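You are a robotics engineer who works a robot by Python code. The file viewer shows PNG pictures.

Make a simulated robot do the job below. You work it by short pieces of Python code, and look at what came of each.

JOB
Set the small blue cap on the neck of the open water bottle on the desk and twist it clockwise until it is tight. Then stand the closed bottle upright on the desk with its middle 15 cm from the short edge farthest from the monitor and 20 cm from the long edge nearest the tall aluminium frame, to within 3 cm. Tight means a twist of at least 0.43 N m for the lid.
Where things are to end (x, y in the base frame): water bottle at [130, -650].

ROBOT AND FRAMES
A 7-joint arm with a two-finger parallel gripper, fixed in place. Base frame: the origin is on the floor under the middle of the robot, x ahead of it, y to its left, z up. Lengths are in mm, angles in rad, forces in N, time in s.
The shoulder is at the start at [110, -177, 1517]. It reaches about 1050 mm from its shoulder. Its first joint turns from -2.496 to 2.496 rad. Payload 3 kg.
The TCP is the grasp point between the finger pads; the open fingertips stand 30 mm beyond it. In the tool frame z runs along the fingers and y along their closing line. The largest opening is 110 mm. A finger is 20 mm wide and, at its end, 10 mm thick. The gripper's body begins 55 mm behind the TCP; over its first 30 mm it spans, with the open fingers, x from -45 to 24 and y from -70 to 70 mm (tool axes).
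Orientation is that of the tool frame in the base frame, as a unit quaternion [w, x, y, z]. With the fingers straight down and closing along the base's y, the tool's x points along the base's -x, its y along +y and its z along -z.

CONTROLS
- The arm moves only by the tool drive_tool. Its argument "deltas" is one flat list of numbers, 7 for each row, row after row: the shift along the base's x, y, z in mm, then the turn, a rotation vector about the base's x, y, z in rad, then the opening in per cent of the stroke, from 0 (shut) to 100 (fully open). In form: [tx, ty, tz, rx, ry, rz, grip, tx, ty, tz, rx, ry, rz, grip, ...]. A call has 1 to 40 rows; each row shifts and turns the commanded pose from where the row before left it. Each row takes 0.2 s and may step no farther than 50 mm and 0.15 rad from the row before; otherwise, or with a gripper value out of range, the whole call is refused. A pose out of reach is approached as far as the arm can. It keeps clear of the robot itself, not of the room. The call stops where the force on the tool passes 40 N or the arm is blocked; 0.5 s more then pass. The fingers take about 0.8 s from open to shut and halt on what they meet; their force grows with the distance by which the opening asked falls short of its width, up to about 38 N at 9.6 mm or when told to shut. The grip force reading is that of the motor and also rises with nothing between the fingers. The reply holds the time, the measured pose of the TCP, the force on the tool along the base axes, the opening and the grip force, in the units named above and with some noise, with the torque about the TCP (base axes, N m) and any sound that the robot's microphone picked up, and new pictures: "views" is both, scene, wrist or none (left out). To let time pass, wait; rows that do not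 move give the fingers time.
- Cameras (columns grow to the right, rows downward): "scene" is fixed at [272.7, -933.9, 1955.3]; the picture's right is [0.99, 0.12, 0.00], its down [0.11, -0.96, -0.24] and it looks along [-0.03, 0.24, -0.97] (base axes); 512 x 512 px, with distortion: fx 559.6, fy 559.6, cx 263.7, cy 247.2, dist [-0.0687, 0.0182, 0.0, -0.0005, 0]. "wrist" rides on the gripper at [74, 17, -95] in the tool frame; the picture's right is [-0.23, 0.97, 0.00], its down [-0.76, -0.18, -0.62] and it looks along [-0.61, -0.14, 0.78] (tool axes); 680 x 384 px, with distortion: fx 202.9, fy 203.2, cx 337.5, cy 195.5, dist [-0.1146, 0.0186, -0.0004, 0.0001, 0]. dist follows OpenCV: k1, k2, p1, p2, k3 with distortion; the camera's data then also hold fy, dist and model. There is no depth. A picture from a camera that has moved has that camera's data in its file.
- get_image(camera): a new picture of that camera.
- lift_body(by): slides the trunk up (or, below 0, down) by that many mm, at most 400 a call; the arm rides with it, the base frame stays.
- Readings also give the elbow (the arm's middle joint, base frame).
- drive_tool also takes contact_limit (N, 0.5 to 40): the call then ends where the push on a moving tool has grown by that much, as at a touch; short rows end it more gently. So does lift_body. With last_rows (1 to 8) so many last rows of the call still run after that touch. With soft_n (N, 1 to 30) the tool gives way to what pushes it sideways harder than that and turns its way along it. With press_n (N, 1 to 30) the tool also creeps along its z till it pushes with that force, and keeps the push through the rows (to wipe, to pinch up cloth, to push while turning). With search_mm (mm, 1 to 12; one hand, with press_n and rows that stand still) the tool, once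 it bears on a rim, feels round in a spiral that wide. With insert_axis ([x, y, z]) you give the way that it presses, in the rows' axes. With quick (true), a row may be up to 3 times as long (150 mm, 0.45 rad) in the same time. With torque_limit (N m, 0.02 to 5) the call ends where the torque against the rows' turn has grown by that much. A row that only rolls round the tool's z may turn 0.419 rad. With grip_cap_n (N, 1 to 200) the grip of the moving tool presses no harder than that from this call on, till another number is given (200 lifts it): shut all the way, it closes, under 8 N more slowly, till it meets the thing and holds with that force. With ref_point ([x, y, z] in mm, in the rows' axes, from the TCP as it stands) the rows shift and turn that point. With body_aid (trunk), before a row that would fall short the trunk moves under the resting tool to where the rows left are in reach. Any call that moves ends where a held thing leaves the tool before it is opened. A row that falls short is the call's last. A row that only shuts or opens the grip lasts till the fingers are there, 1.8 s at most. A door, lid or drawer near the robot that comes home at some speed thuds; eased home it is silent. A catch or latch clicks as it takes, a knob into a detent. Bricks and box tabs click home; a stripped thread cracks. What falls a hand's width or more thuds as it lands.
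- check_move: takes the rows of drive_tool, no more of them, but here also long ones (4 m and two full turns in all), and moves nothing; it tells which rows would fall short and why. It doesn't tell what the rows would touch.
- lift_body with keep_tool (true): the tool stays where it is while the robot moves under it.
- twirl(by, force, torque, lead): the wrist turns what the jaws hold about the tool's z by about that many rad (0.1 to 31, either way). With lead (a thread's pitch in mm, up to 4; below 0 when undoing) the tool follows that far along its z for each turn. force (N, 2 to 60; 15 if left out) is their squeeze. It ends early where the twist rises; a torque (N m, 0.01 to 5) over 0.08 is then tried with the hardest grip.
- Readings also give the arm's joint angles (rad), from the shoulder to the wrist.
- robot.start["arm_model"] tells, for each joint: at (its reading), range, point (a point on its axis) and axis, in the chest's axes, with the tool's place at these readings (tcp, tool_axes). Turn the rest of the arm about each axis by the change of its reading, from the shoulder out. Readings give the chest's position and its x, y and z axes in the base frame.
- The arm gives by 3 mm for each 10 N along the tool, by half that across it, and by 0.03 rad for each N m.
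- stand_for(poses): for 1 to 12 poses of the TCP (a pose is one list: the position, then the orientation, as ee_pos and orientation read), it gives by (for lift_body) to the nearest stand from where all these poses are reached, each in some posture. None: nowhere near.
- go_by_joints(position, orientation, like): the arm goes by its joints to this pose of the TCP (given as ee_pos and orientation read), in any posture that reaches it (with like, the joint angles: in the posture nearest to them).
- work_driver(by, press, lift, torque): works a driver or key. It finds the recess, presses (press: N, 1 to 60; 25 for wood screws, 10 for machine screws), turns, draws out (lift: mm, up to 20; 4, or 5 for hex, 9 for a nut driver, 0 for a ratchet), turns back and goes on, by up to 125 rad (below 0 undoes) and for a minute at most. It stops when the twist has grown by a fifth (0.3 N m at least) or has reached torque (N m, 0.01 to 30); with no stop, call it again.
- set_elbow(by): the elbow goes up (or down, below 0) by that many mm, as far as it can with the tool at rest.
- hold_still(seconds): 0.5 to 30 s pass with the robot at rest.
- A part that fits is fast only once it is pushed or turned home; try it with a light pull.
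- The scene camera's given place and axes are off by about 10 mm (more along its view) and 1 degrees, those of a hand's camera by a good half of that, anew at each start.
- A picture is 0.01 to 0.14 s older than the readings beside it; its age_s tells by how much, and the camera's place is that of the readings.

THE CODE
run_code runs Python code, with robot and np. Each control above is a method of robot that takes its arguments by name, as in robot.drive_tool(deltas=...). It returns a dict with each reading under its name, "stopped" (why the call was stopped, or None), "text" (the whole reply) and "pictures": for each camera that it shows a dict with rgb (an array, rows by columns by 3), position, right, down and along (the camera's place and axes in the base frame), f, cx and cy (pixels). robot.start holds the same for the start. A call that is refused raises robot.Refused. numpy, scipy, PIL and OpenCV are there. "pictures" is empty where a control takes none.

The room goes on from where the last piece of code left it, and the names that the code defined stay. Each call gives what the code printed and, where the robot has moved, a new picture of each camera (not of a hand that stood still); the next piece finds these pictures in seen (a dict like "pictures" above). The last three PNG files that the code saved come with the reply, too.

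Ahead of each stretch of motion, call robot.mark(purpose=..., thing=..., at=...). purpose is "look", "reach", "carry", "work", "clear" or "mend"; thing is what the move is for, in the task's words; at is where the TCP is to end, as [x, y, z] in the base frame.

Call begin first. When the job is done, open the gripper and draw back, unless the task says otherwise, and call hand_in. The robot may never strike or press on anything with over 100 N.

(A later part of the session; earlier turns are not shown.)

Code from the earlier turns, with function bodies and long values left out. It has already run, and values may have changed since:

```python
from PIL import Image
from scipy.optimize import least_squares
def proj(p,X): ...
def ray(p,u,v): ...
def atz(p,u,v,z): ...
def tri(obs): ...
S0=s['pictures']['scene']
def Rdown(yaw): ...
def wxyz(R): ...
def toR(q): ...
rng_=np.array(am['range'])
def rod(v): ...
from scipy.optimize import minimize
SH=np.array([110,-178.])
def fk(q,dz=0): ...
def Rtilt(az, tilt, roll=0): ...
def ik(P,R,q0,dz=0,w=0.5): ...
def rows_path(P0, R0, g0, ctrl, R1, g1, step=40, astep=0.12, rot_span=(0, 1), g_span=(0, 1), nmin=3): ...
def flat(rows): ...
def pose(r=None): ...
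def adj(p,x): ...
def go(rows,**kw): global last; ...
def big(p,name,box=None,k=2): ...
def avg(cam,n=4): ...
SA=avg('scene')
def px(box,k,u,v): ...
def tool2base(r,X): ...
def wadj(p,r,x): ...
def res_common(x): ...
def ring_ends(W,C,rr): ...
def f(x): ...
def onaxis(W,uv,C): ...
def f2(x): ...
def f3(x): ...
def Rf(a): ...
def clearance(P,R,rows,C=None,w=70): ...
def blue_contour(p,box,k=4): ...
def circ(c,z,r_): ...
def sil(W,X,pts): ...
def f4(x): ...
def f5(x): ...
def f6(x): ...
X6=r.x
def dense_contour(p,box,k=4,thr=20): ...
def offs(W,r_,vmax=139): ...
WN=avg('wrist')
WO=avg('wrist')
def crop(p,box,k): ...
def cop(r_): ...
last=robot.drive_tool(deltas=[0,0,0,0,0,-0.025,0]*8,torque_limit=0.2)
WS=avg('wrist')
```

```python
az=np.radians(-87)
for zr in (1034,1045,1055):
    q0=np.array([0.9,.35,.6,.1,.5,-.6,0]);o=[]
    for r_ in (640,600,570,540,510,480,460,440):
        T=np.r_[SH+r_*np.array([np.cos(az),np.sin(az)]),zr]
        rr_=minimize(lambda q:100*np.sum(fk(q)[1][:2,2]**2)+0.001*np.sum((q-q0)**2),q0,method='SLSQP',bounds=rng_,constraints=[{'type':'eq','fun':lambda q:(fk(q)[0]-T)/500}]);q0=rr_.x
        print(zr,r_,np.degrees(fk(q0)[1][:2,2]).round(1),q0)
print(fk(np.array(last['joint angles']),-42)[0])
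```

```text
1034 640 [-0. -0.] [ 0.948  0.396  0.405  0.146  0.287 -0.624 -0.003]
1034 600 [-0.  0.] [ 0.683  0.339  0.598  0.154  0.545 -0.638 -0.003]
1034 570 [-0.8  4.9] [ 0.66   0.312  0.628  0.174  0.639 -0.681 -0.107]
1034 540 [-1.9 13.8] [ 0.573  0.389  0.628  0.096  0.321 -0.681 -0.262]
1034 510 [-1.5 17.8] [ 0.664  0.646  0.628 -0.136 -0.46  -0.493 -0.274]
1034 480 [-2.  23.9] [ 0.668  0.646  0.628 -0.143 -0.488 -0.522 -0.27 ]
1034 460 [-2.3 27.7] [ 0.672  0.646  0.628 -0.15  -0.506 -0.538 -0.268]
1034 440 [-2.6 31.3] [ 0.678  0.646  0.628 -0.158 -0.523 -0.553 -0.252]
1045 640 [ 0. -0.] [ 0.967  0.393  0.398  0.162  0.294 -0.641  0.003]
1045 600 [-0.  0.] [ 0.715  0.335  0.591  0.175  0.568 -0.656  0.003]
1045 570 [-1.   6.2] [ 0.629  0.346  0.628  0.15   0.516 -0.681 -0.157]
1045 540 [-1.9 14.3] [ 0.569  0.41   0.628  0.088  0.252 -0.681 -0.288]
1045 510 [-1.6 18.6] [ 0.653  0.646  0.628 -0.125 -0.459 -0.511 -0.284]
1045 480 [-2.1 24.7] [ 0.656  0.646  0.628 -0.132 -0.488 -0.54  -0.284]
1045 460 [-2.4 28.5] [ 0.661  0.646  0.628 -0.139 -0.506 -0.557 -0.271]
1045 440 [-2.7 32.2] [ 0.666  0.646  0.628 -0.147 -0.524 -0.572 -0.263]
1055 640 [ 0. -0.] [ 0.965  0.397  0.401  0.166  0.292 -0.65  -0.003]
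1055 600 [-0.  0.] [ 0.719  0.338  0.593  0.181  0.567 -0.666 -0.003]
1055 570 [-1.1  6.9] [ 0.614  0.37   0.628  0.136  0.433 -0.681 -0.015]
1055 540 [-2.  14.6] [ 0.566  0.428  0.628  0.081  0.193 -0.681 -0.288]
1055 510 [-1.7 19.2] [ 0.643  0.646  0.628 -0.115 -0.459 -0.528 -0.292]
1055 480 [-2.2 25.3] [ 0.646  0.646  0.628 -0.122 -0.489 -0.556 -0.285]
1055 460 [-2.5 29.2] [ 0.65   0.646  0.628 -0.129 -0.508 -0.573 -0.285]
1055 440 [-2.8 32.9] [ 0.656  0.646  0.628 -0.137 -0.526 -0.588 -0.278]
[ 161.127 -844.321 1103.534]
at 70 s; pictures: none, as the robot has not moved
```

```python
for zr in (1034,1048):
    q0=np.array([1.2,.15,.62,.6,1.5,-.67,0])
    for r_ in (440,460,475,500,530,560,580,600):
        T=np.r_[SH+r_*np.array([np.cos(az),np.sin(az)]),zr]
        b_=rng_.copy();b_[3,0]=0.22
        rr_=minimize(lambda q:10*np.sum(fk(q)[1][:2,2]**2)+0.0001*np.sum((q-q0)**2),q0,method='SLSQP',bounds=b_,constraints=[{'type':'eq','fun':lambda q:(fk(q)[0]-T)/500}]);q0=rr_.x
        print(zr,r_,np.degrees(fk(q0)[1][:,2]).round(1),q0,rr_.success)
```

```text
1034 440 [  2.6  -3.1 -57.2] [ 1.366  0.15   0.628  0.517  1.522 -0.681 -0.   ] True
1034 460 [  2.6  -3.3 -57.1] [ 1.298  0.155  0.628  0.489  1.465 -0.681 -0.   ] True
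1034 475 [  2.6  -3.5 -57.1] [ 1.245  0.159  0.628  0.467  1.42  -0.681 -0.   ] True
1034 500 [  2.4  -3.6 -57.1] [ 1.153  0.17   0.628  0.428  1.337 -0.681 -0.   ] True
1034 530 [  1.9  -3.4 -57.2] [ 1.029  0.188  0.628  0.373  1.216 -0.681 -0.   ] True
1034 560 [  0.9  -2.  -57.3] [ 0.873  0.223  0.628  0.299  1.032 -0.681 -0.   ] True
1034 580 [  0.   -0.  -57.3] [ 0.785  0.272  0.602  0.238  0.798 -0.68  -0.   ] True
1034 600 [  0.   -0.  -57.3] [ 0.842  0.311  0.531  0.22   0.616 -0.674 -0.   ] True
1048 440 [  3.5  -4.2 -57. ] [ 1.402  0.16   0.628  0.527  1.562 -0.681 -0.   ] True
1048 460 [  3.6  -4.6 -57. ] [ 1.336  0.163  0.628  0.5    1.503 -0.681 -0.   ] True
1048 475 [  3.6  -4.8 -57. ] [ 1.285  0.167  0.628  0.479  1.457 -0.681 -0.001] True
1048 500 [  3.4  -5.  -57. ] [ 1.195  0.176  0.628  0.441  1.374 -0.681 -0.001] True
1048 530 [  3.  -5. -57.] [ 1.077  0.192  0.628  0.39   1.257 -0.681 -0.   ] True
1048 560 [  2.1  -4.2 -57.1] [ 0.935  0.219  0.628  0.326  1.095 -0.681 -0.   ] True
1048 580 [  0.8  -1.7 -57.3] [ 0.786  0.264  0.628  0.25   0.877 -0.681 -0.   ] True
1048 600 [  0.   -0.3 -57.3] [ 0.82   0.316  0.55   0.22   0.624 -0.681 -0.   ] True
at 70 s; pictures: none, as the robot has not moved
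```

```python
TG=np.array([130,-650.]);azt=np.arctan2(*(TG-SH)[::-1]);print(np.degrees(azt))
for dz in (-42,10,65):
  for z in (1069,1090,1120,1150):
    o=[]
    for tilt in (5,10,15,20,25,35,45,55,70):
        q,e=ik(np.r_[TG,z],Rtilt(azt,np.radians(tilt)),np.array([1.3,.15,.6,.55,1.1,-.55,.7]),dz=dz,w=.1)
        o.append((tilt,round(e)))
    print(dz,z,o)
```

```text
-87.57366416839764
-42 1069 [(5, 39), (10, 20), (15, 2), (20, 0), (25, 0), (35, 15), (45, 39), (55, 51), (70, 30)]
-42 1090 [(5, 48), (10, 29), (15, 10), (20, 0), (25, 0), (35, 17), (45, 43), (55, 60), (70, 42)]
-42 1120 [(5, 60), (10, 41), (15, 22), (20, 4), (25, 0), (35, 17), (45, 46), (55, 68), (70, 59)]
-42 1150 [(5, 72), (10, 53), (15, 34), (20, 15), (25, 0), (35, 15), (45, 46), (55, 72), (70, 75)]
10 1069 [(5, 14), (10, 0), (15, 0), (20, 0), (25, 0), (35, 5), (45, 22), (55, 21), (70, 0)]
10 1090 [(5, 24), (10, 6), (15, 0), (20, 0), (25, 0), (35, 10), (45, 30), (55, 34), (70, 10)]
10 1120 [(5, 38), (10, 20), (15, 1), (20, 0), (25, 0), (35, 15), (45, 39), (55, 50), (70, 29)]
10 1150 [(5, 51), (10, 32), (15, 14), (20, 0), (25, 0), (35, 17), (45, 44), (55, 62), (70, 47)]
65 1069 [(5, 0), (10, 0), (15, 0), (20, 0), (25, 0), (35, 0), (45, 0), (55, 0), (70, 0)]
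65 1090 [(5, 0), (10, 0), (15, 0), (20, 0), (25, 0), (35, 0), (45, 6), (55, 0), (70, 0)]
65 1120 [(5, 12), (10, 0), (15, 0), (20, 0), (25, 0), (35, 4), (45, 20), (55, 19), (70, 0)]
65 1150 [(5, 27), (10, 8), (15, 0), (20, 0), (25, 0), (35, 11), (45, 32), (55, 37), (70, 13)]
at 70 s; pictures: none, as the robot has not moved
```

```python
robot.mark(purpose='clear',thing='small blue cap',at=[161.,-842.5,1102.])
rT=go([[0,-0.5,3,0,0,0.008,0],[0,-0.5,3,0,0,0.008,0],[0,-0.5,3,0,0,0,0],[0,-0.5,3,0,0,0,0]],views='none')
```

```text
clock: 71.0
ee_pos: [160.3, -844.1, 1101.3]
orientation: [0.008, 0.747, -0.665, -0.004]
contact_force: [-1.4, 1.4, 10.8]
moment: [-0.02, 0.22, 0.02]
width: 33.3
finger_force: 37.9
joint angles: [0.93, 0.562, 0.375, 0.03, -0.094, -0.586, 2.899]
elbow: [190.8, -623.5, 1353.6]
joints allow a turn about the tool's z of: [0.0, -5.934]
trunk travel left (down, up): [-781.0, 109.0]
chest position: [1.3, -3.0, 1388.4]
chest axes: [[1.0, 0.0, -0.0004], [0.0, 1.0, 0.0026], [0.0004, -0.0026, 1.0]]
stops so far: 1, the hardest at 41 N
at 71 s; pictures: scene, wrist
```

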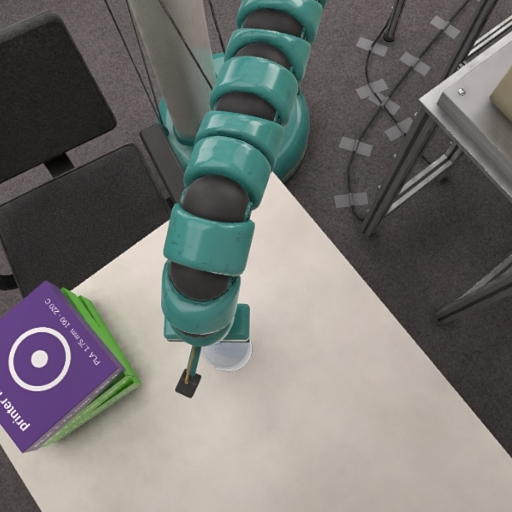

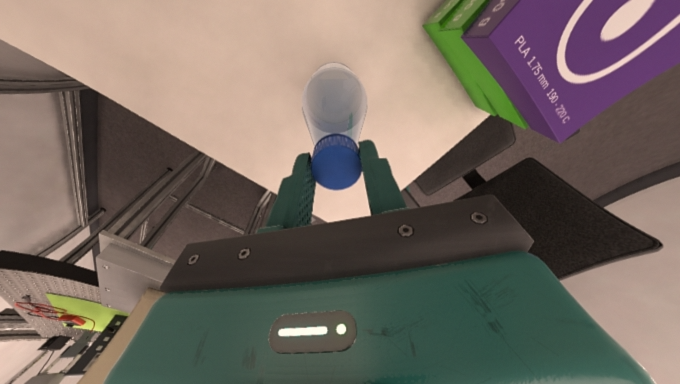

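```python
rU=go([[0,0.3,2,0,0,0,0],[0,0.3,2,0,0,0,0],[0,0,0,0,0,0,58]],views='none')
P,R=pose();print(R.apply([0,0,1]),R.apply([1,0,0]))
WU=avg('wrist');big(WU,'w.png',(280,100,400,200),10)
cU=blue_contour(WU,(300,110,375,200))
a=least_squares(lambda x:sil(wadj(WU,rU,X6[6:12]),np.r_[circ(x,1066.4,17.1),circ(x,1084.7,17.2)],cU),[160,-842]);print(a.x,a.fun.std())
NK=np.array([160.5,-843.])
RT=Rtilt(np.radians(-87),np.radians(23))
PG2=np.r_[NK,1075]-RT.apply([0,0,15]);print(PG2)
yaw0=np.arctan2(*(-R.apply([1,0,0])[:2])[::-1]);roll0=(np.radians(-87)-yaw0)%(2*np.pi);print(yaw0,roll0)
def Rf(a): return Rtilt(np.radians(-87),np.radians(23)*a,roll0*(1-a))
rows=rows_path(P,R,58,[P+[0,1,3],PG2],Rf,56,astep=0.147)
print(len(rows),clearance(P,R,rows,C=NK,w=62))
PE=PG2+np.r_[TG-NK,0]
rows2=rows_path(PG2,RT,0,[PG2+[0,0,22],PG2+[0,0,26],PG2+[0,0,28],PE+[0,0,28],PE+[0,0,26],PE+[0,0,10]],RT,0,step=14)
print(len(rows2),robot.check_move(deltas=flat(rows))['text'])
print(robot.check_move(deltas=flat(np.r_[rows,[[0,0,22,0,0,0,0],[*(PE-PG2),0,0,0,0],[0,0,-24,0,0,0,0],[0,10,70,0,0,0,50]]]))['text'])
```

```text
clock: 72.7
ee_pos: [160.9, -841.4, 1102.0]
orientation: [0.004, 0.75, -0.661, -0.001]
contact_force: [0.1, 0.7, 1.0]
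moment: [-0.01, 0.03, -0.01]
width: 63.3
finger_force: 0.1
joint angles: [0.901, 0.562, 0.398, 0.03, -0.089, -0.588, 2.878]
elbow: [192.1, -617.5, 1355.1]
joints allow a turn about the tool's z of: [0.0, -5.934]
trunk travel left (down, up): [-781.0, 109.0]
chest position: [0.2, -5.0, 1390.4]
chest axes: [[1.0, 0.0, -0.0006], [0.0, 1.0, 0.0036], [0.0006, -0.0036, 1.0]]
stops so far: 1, the hardest at 41 N
[-0.007 -0.005 -1.   ] [ 0.126 -0.992  0.004]
[ 159.16  -841.919] 0.5602877887428047
[ 160.193 -837.147 1088.808]
1.6967949736378172 3.0679538843067027
27 [15, 14, 14, 14, 14, 15, 15, 15, 15, 15, 15, 15, 14, 14, 13, 13, 12, 12, 12, 12, 12, 13, 13, 14, 14, 14, 14]
20 every row is in reach
every row is in reach
at 73 s; pictures: scene, wrist, w.png
```

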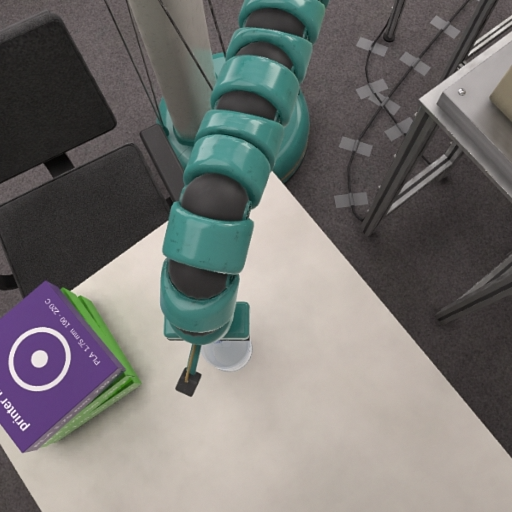

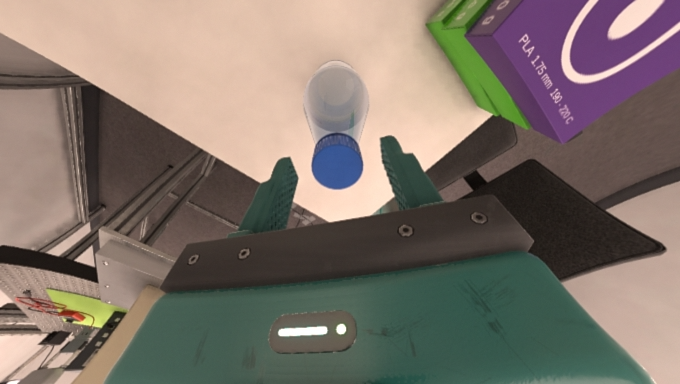

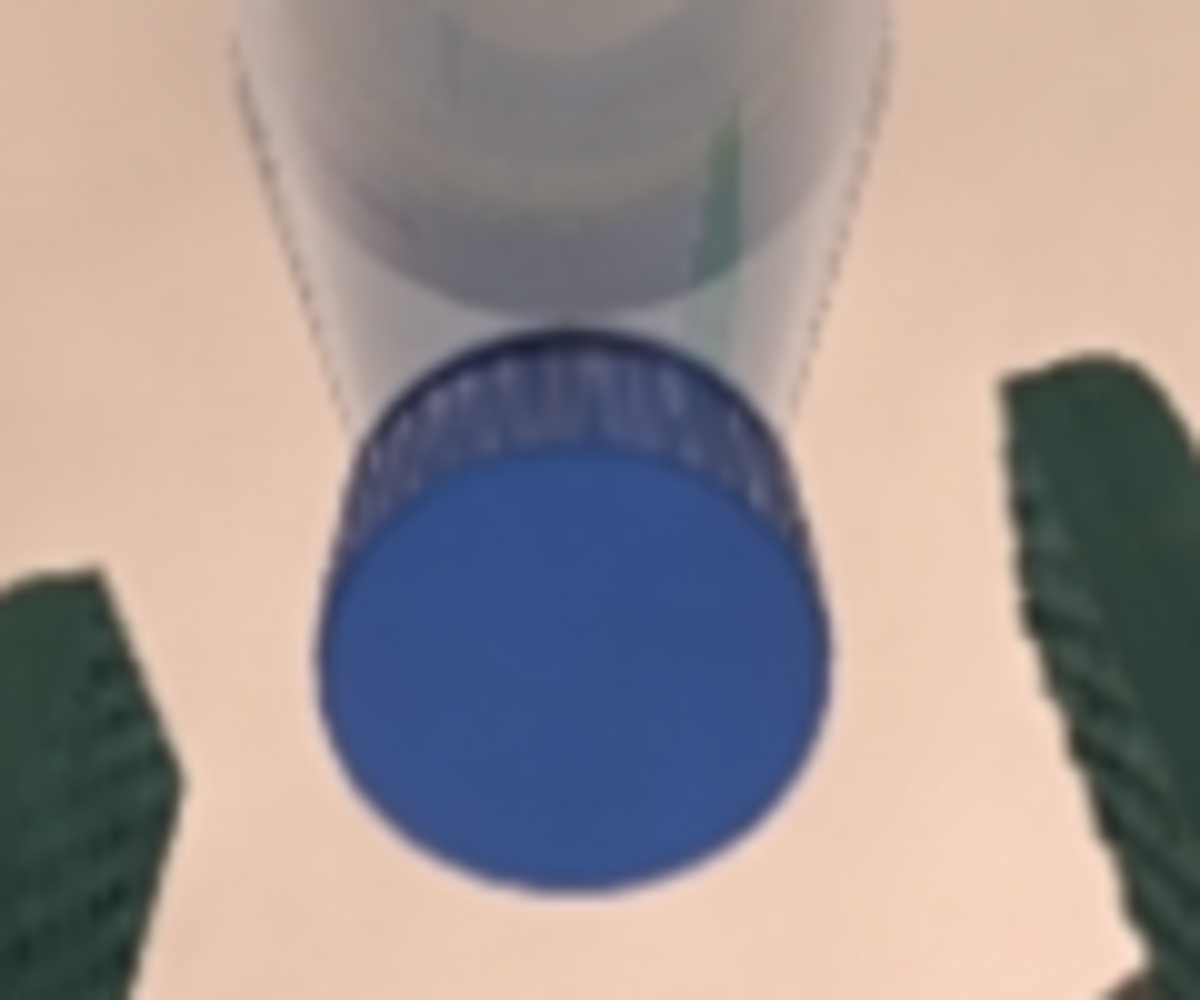

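```python
NK=np.array([160.2,-842.3]);PG2=np.r_[NK,1075]-RT.apply([0,0,15])
rows=rows_path(P,R,58,[P+[0,1,3],PG2],Rf,56,astep=0.147)
rows[:,6]=np.interp(np.linspace(0,1,len(rows)),[0,.8,1],[66,66,52])
robot.mark(purpose='reach',thing='closed water bottle',at=[float(x) for x in PG2])
rV=go(rows)
WV=avg('wrist');big(WV,'w.png',(280,110,400,210),10)
cV=blue_contour(WV,(300,135,375,210))
a=least_squares(lambda x:sil(wadj(WV,rV,X6[6:12]),np.r_[circ(x,1066.4,17.1),circ(x,1085,17.2)],cV),[160,-842]);print(a.x,a.fun.std(),tool2base(rV,[0,0,15]))
```

```text
clock: 78.6
ee_pos: [162.3, -838.6, 1087.4]
orientation: [0.145, 0.677, 0.709, -0.134]
contact_force: [-1.1, -0.2, -0.1]
moment: [-0.03, -0.01, 0.01]
width: 57.0
finger_force: 0.0
joint angles: [1.016, 0.293, 0.494, 0.34, 0.709, -0.642, 0.215]
elbow: [100.6, -548.8, 1212.5]
joints allow a turn about the tool's z of: [2.793, -3.142]
trunk travel left (down, up): [-781.0, 109.0]
chest position: [0.0, -4.2, 1390.6]
chest axes: [[1.0, 0.0, -0.0003], [0.0, 1.0, 0.0033], [0.0003, -0.0033, 1.0]]
stops so far: 1, the hardest at 41 N
[ 159.909 -843.148] 1.0160314039134395 [ 162.663 -844.395 1073.569]
at 79 s; pictures: scene, wrist, w.png
```

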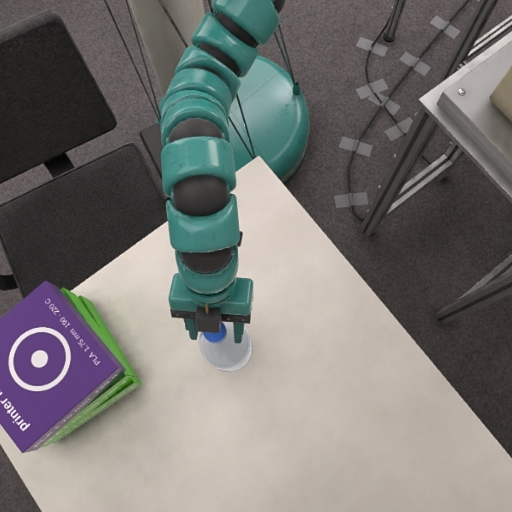

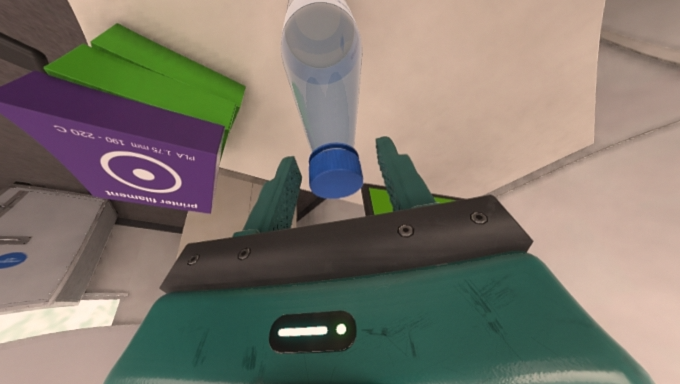

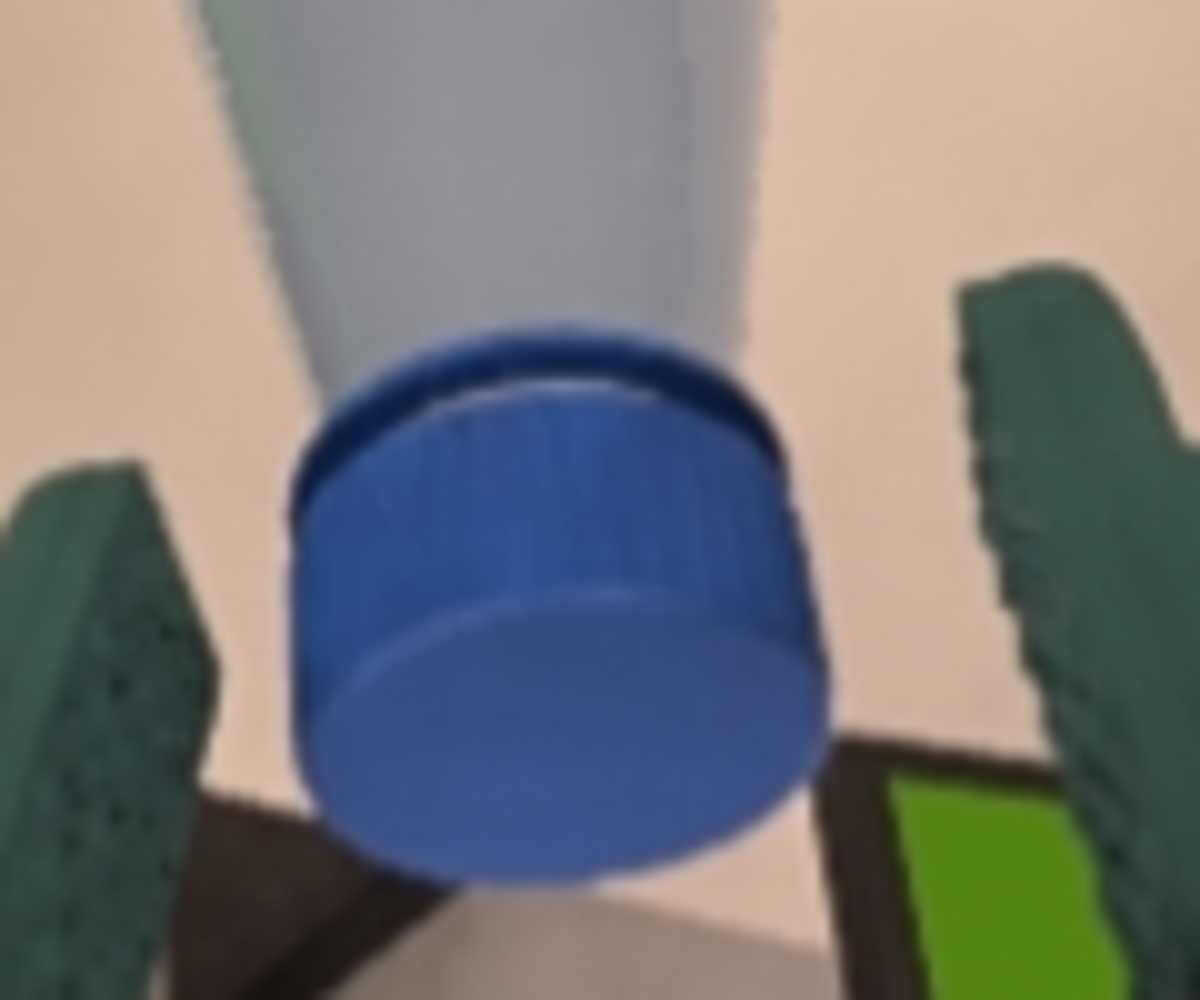

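```python
S1=adj(S0,X6[:6])
c=atz(S1,258,155.5,760);ea=atz(S1,72,289,760)-c;eb=atz(S1,511,457,760)-c;ea/=np.linalg.norm(ea);eb/=np.linalg.norm(eb)
print('goal by edges',c+200*ea+150*eb)
rW=go([[-2,0.5,0,0,0,0,42],[0,0,0,0,0,0,0]],views='none')
assert 31<rW['width']<36
P,R=pose();ZP=P[2]
PE=P+np.r_[TG-[160.2,-843],0]
rows2=rows_path(P,R,0,[P+[0,0,22],P+[0,0,26],P+[0,0,28],PE+[0,0,28],PE+[0,0,26],PE+[0,0,10]],R,0,step=13)
ck=robot.check_move(deltas=flat(rows2))['text'];print(ck);assert 'every row' in ck
robot.mark(purpose='carry',thing='closed water bottle',at=[float(x) for x in PE])
rX=go(rows2)
big(rX['pictures']['wrist'],'w.png',(250,0,430,210),5)
```

```text
goal by edges [ 127.468 -654.357  760.   ]
clock: 80.1
ee_pos: [159.3, -835.7, 1088.8]
orientation: [0.143, 0.676, 0.71, -0.134]
contact_force: [-0.3, -1.8, 0.0]
moment: [-0.03, 0.02, 0.0]
width: 33.5
finger_force: 37.8
joint angles: [1.018, 0.291, 0.496, 0.342, 0.714, -0.644, 0.213]
elbow: [100.3, -552.0, 1213.9]
joints allow a turn about the tool's z of: [2.793, -3.142]
trunk travel left (down, up): [-781.0, 109.0]
chest position: [0.1, -4.2, 1390.6]
chest axes: [[1.0, 0.0, -0.0004], [0.0, 1.0, 0.0033], [0.0004, -0.0033, 1.0]]
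stops so far: 1, the hardest at 41 N
every row is in reach
clock: 84.8
ee_pos: [129.3, -643.9, 1099.0]
orientation: [0.143, 0.677, 0.71, -0.133]
contact_force: [0.2, 0.4, -6.8]
moment: [0.05, 0.05, 0.04]
width: 33.5
finger_force: 37.7
joint angles: [1.628, 0.222, 0.555, 0.621, 1.546, -0.686, 0.883]
elbow: [-48.5, -445.8, 1230.1]
joints allow a turn about the tool's z of: [2.094, -3.84]
trunk travel left (down, up): [-774.0, 116.0]
chest position: [-0.1, -4.6, 1388.8]
chest axes: [[1.0, 0.0, 0.0001], [0.0, 1.0, 0.0033], [-0.0001, -0.0033, 1.0]]
stops so far: 1, the hardest at 41 N
at 85 s; pictures: scene, wrist, w.png
```

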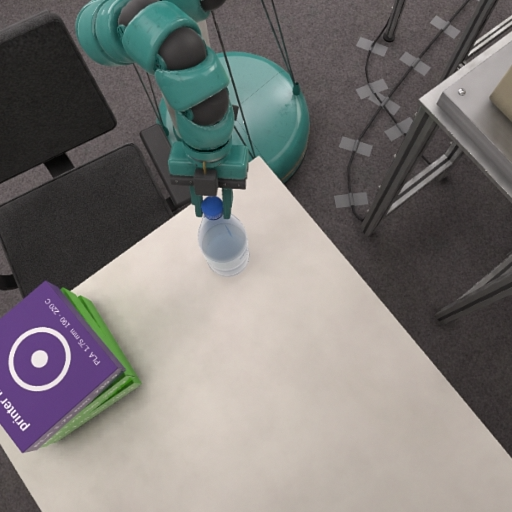

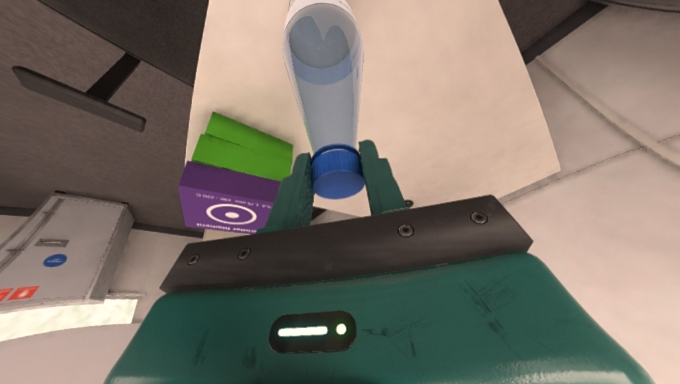

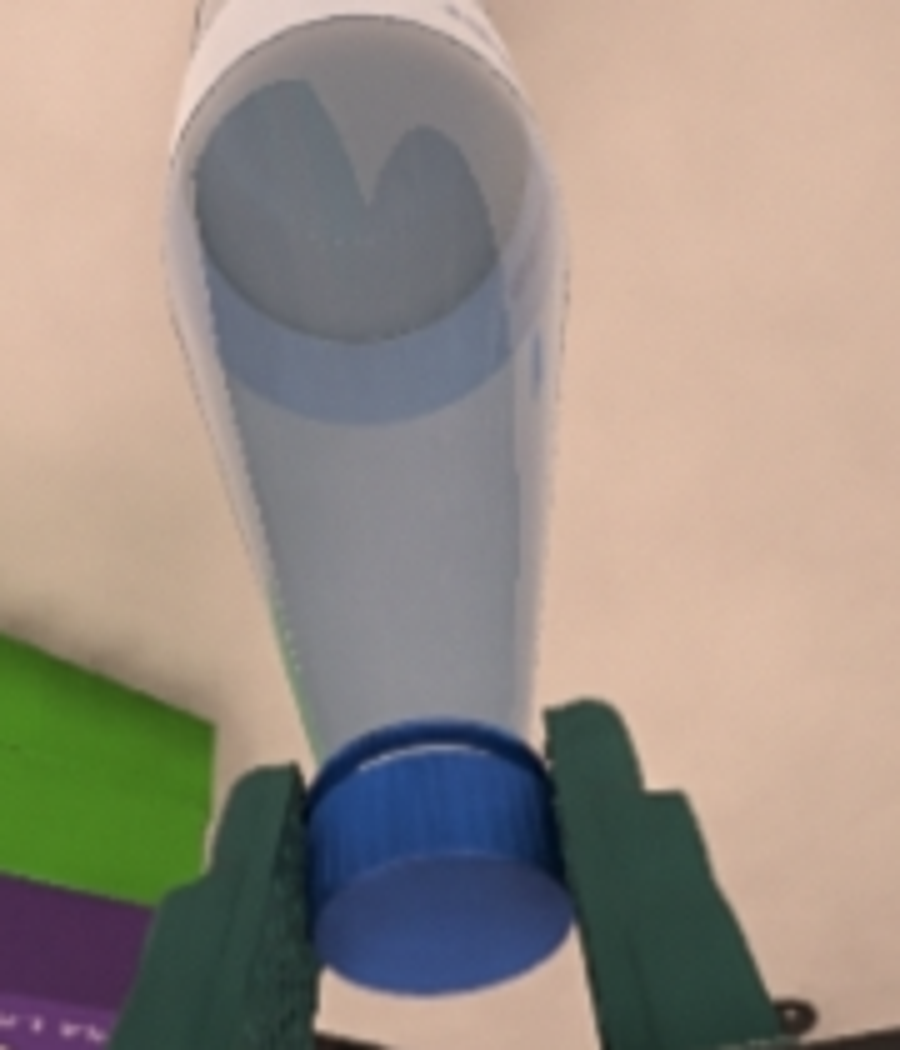

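```python
rY=go([[0,0,-d,0,0,0,0] for d in (3,3,2,1.5,1,1,1,1,1,1,1)],contact_limit=6,views='none')
P,R=pose()
rows3=rows_path(P,R,60,[P+[0,3,40],P+[0,6,85]],Rtilt(np.radians(-87),np.radians(26)),75,step=20)
print(robot.check_move(deltas=flat(rows3))['text'],clearance(P,R,rows3,C=TG,w=66))
```

```text
clock: 86.9
ee_pos: [127.7, -644.3, 1088.7]
orientation: [0.145, 0.676, 0.71, -0.134]
contact_force: [0.2, 0.2, -6.6]
moment: [0.02, 0.04, -0.01]
width: 33.5
finger_force: 38.2
joint angles: [1.628, 0.211, 0.565, 0.625, 1.529, -0.675, 0.876]
elbow: [-48.3, -441.7, 1226.1]
joints allow a turn about the tool's z of: [2.094, -3.84]
trunk travel left (down, up): [-782.0, 108.0]
chest position: [0.0, -4.4, 1388.8]
chest axes: [[1.0, 0.0, 0.0001], [0.0, 1.0, 0.0032], [-0.0001, -0.0032, 1.0]]
stops so far: 1, the hardest at 41 N
stopped in row 8: the force on the tool changed by as much as was asked; the commanded pose now lies on the row's line, as far along as the tool got
every row is in reach [15, 14, 18, 32, 46, 56]
at 87 s; pictures: scene, wrist
```

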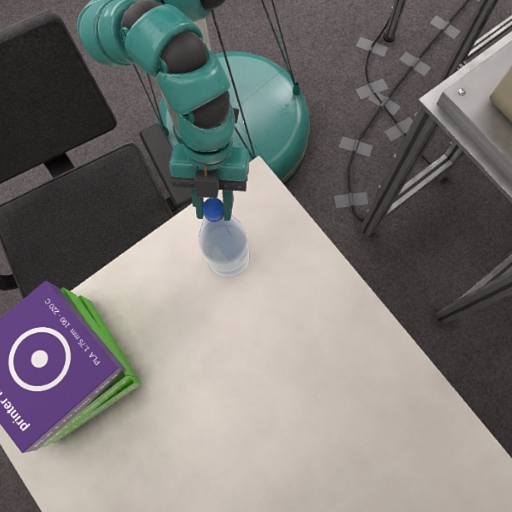

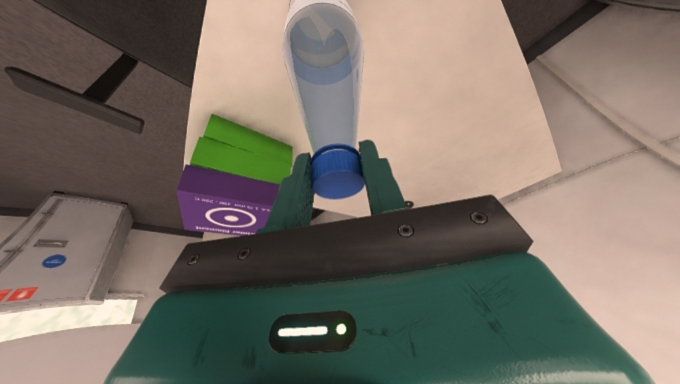

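```python
rZ=go([[0,0,-1.2,0,0,0,0],[0,0,-1.0,0,0,0,0]],views='none')
assert rZ['contact_force'][2]>-4.5
robot.mark(purpose='clear',thing='closed water bottle',at=[128.,-638.,1174.])
P,R=pose()
rows3=rows_path(P,R,60,[P+[0,3,40],P+[0,6,90]],Rtilt(np.radians(-87),np.radians(26)),90,step=20)
rZ=go(np.r_[[[0,0,0,0,0,0,35],[0,0,0,0,0,0,60]],rows3])
WZ=avg('wrist');SZ=avg('scene')
big(WZ,'w.png',(250,0,430,210),5);big(SZ,'s.png',(160,150,290,300),7)
```

```text
clock: 87.4
ee_pos: [128.4, -642.3, 1088.6]
orientation: [0.145, 0.675, 0.711, -0.134]
contact_force: [1.0, -0.1, -1.2]
moment: [0.01, -0.01, -0.04]
width: 33.5
finger_force: 37.8
joint angles: [1.634, 0.211, 0.564, 0.625, 1.529, -0.674, 0.878]
elbow: [-48.1, -436.6, 1224.2]
joints allow a turn about the tool's z of: [2.094, -3.84]
trunk travel left (down, up): [-782.0, 108.0]
chest position: [-0.7, -3.9, 1390.2]
chest axes: [[1.0, 0.0, 0.0001], [0.0, 1.0, 0.0029], [-0.0001, -0.0029, 1.0]]
stops so far: 1, the hardest at 41 N
clock: 90.9
ee_pos: [129.2, -636.5, 1176.1]
orientation: [0.161, 0.672, 0.706, -0.153]
contact_force: [1.0, 0.4, -1.0]
moment: [-0.01, 0.01, -0.01]
width: 98.5
finger_force: 0.1
joint angles: [1.648, 0.302, 0.595, 0.627, 1.787, -0.695, 0.981]
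elbow: [-58.2, -450.0, 1302.6]
joints allow a turn about the tool's z of: [1.92, -3.84]
trunk travel left (down, up): [-782.0, 108.0]
chest position: [-0.8, -3.7, 1390.1]
chest axes: [[1.0, 0.0, 0.0002], [0.0, 1.0, 0.0028], [-0.0002, -0.0028, 1.0]]
stops so far: 1, the hardest at 41 N
at 91 s; pictures: scene, wrist, w.png, s.png
```

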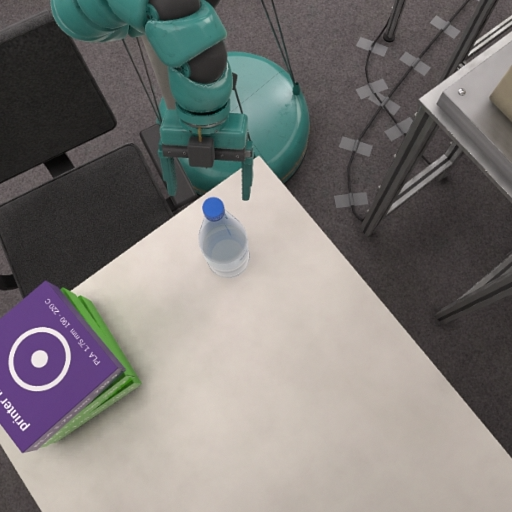

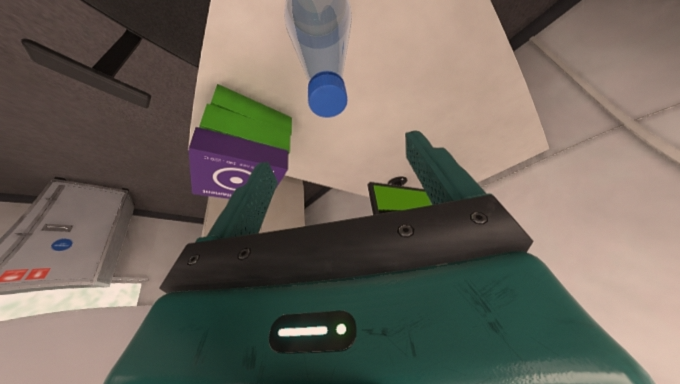

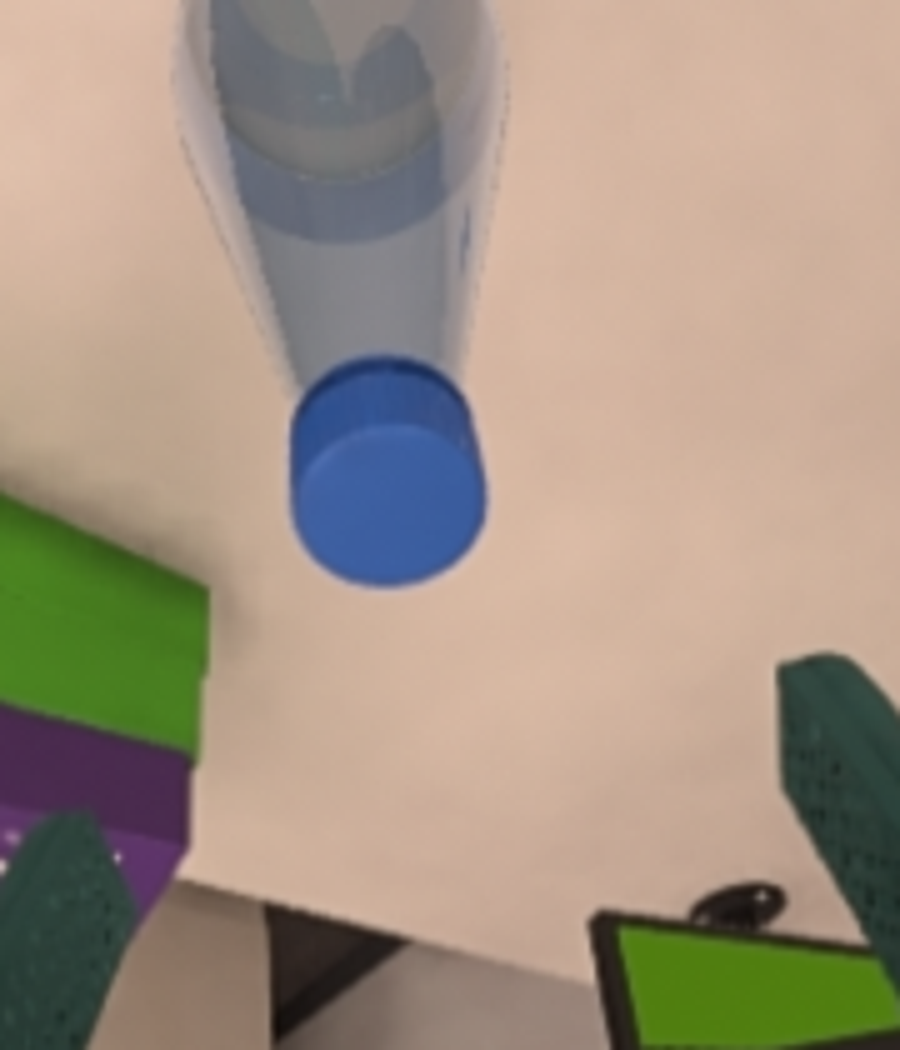

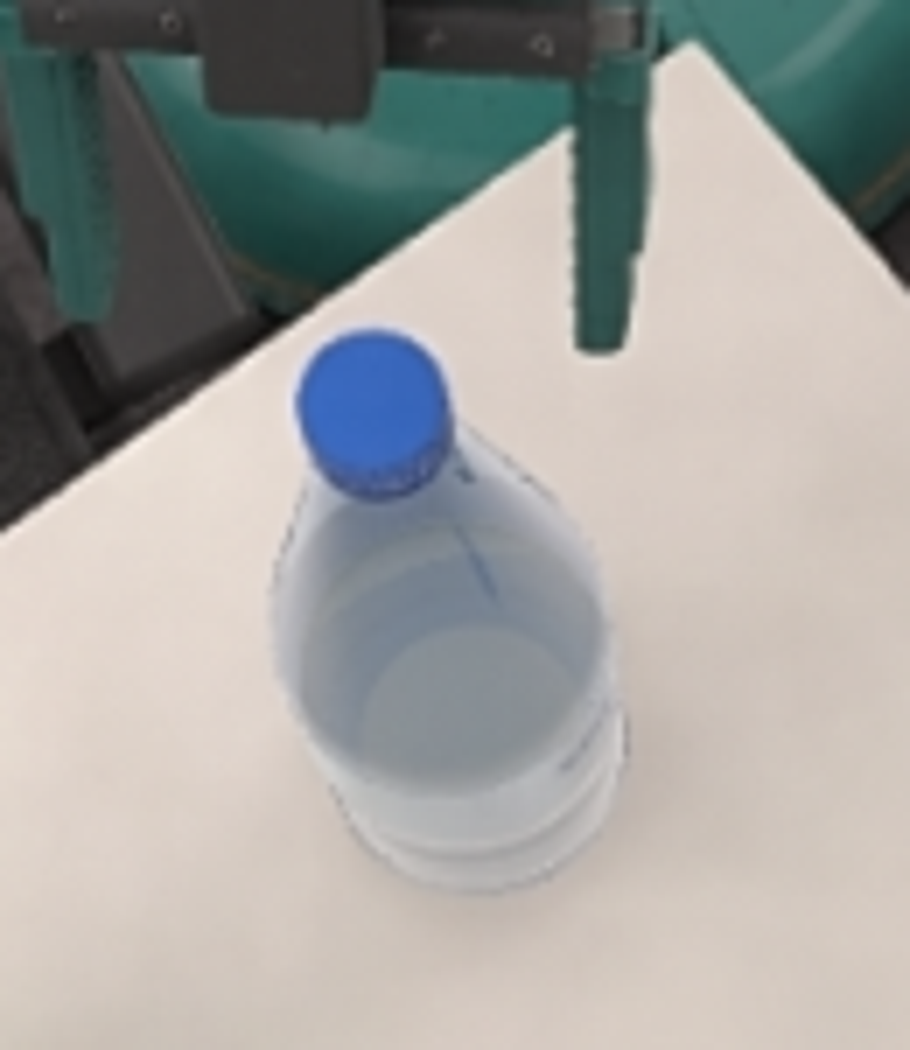

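```python
a=least_squares(lambda x:sil(wadj(WZ,rZ,X6[6:12]),np.r_[circ(x,1066.4,17.1),circ(x,1085.5,17.2)],dense_contour(WZ,(300,66,360,125),thr=35)[::8]),[130,-650]);print('wrist',a.x,a.fun.std())
b=atz(S1,*px((160,150),7,372,398),1085.5);print('scene',b,'from long edge',(b-c)@ea,'from short edge',(b-c)@eb)
d=np.abs(SZ['rgb'].astype(int)-SA['rgb'].astype(int)).mean(2);print('boxes diff',d[280:455,0:145].mean(),d[280:455,0:145].max())
```

```text
wrist [ 127.47  -650.612] 0.3776333681832933
scene [ 128.122 -649.386 1085.5  ] from long edge 195.318938026702 from short edge 146.03276073269313
boxes diff 1.5720722495894908 10.333333333333334
at 91 s; pictures: none, as the robot has not moved
```

Request:
hand_in()

```text
Handed in.
```

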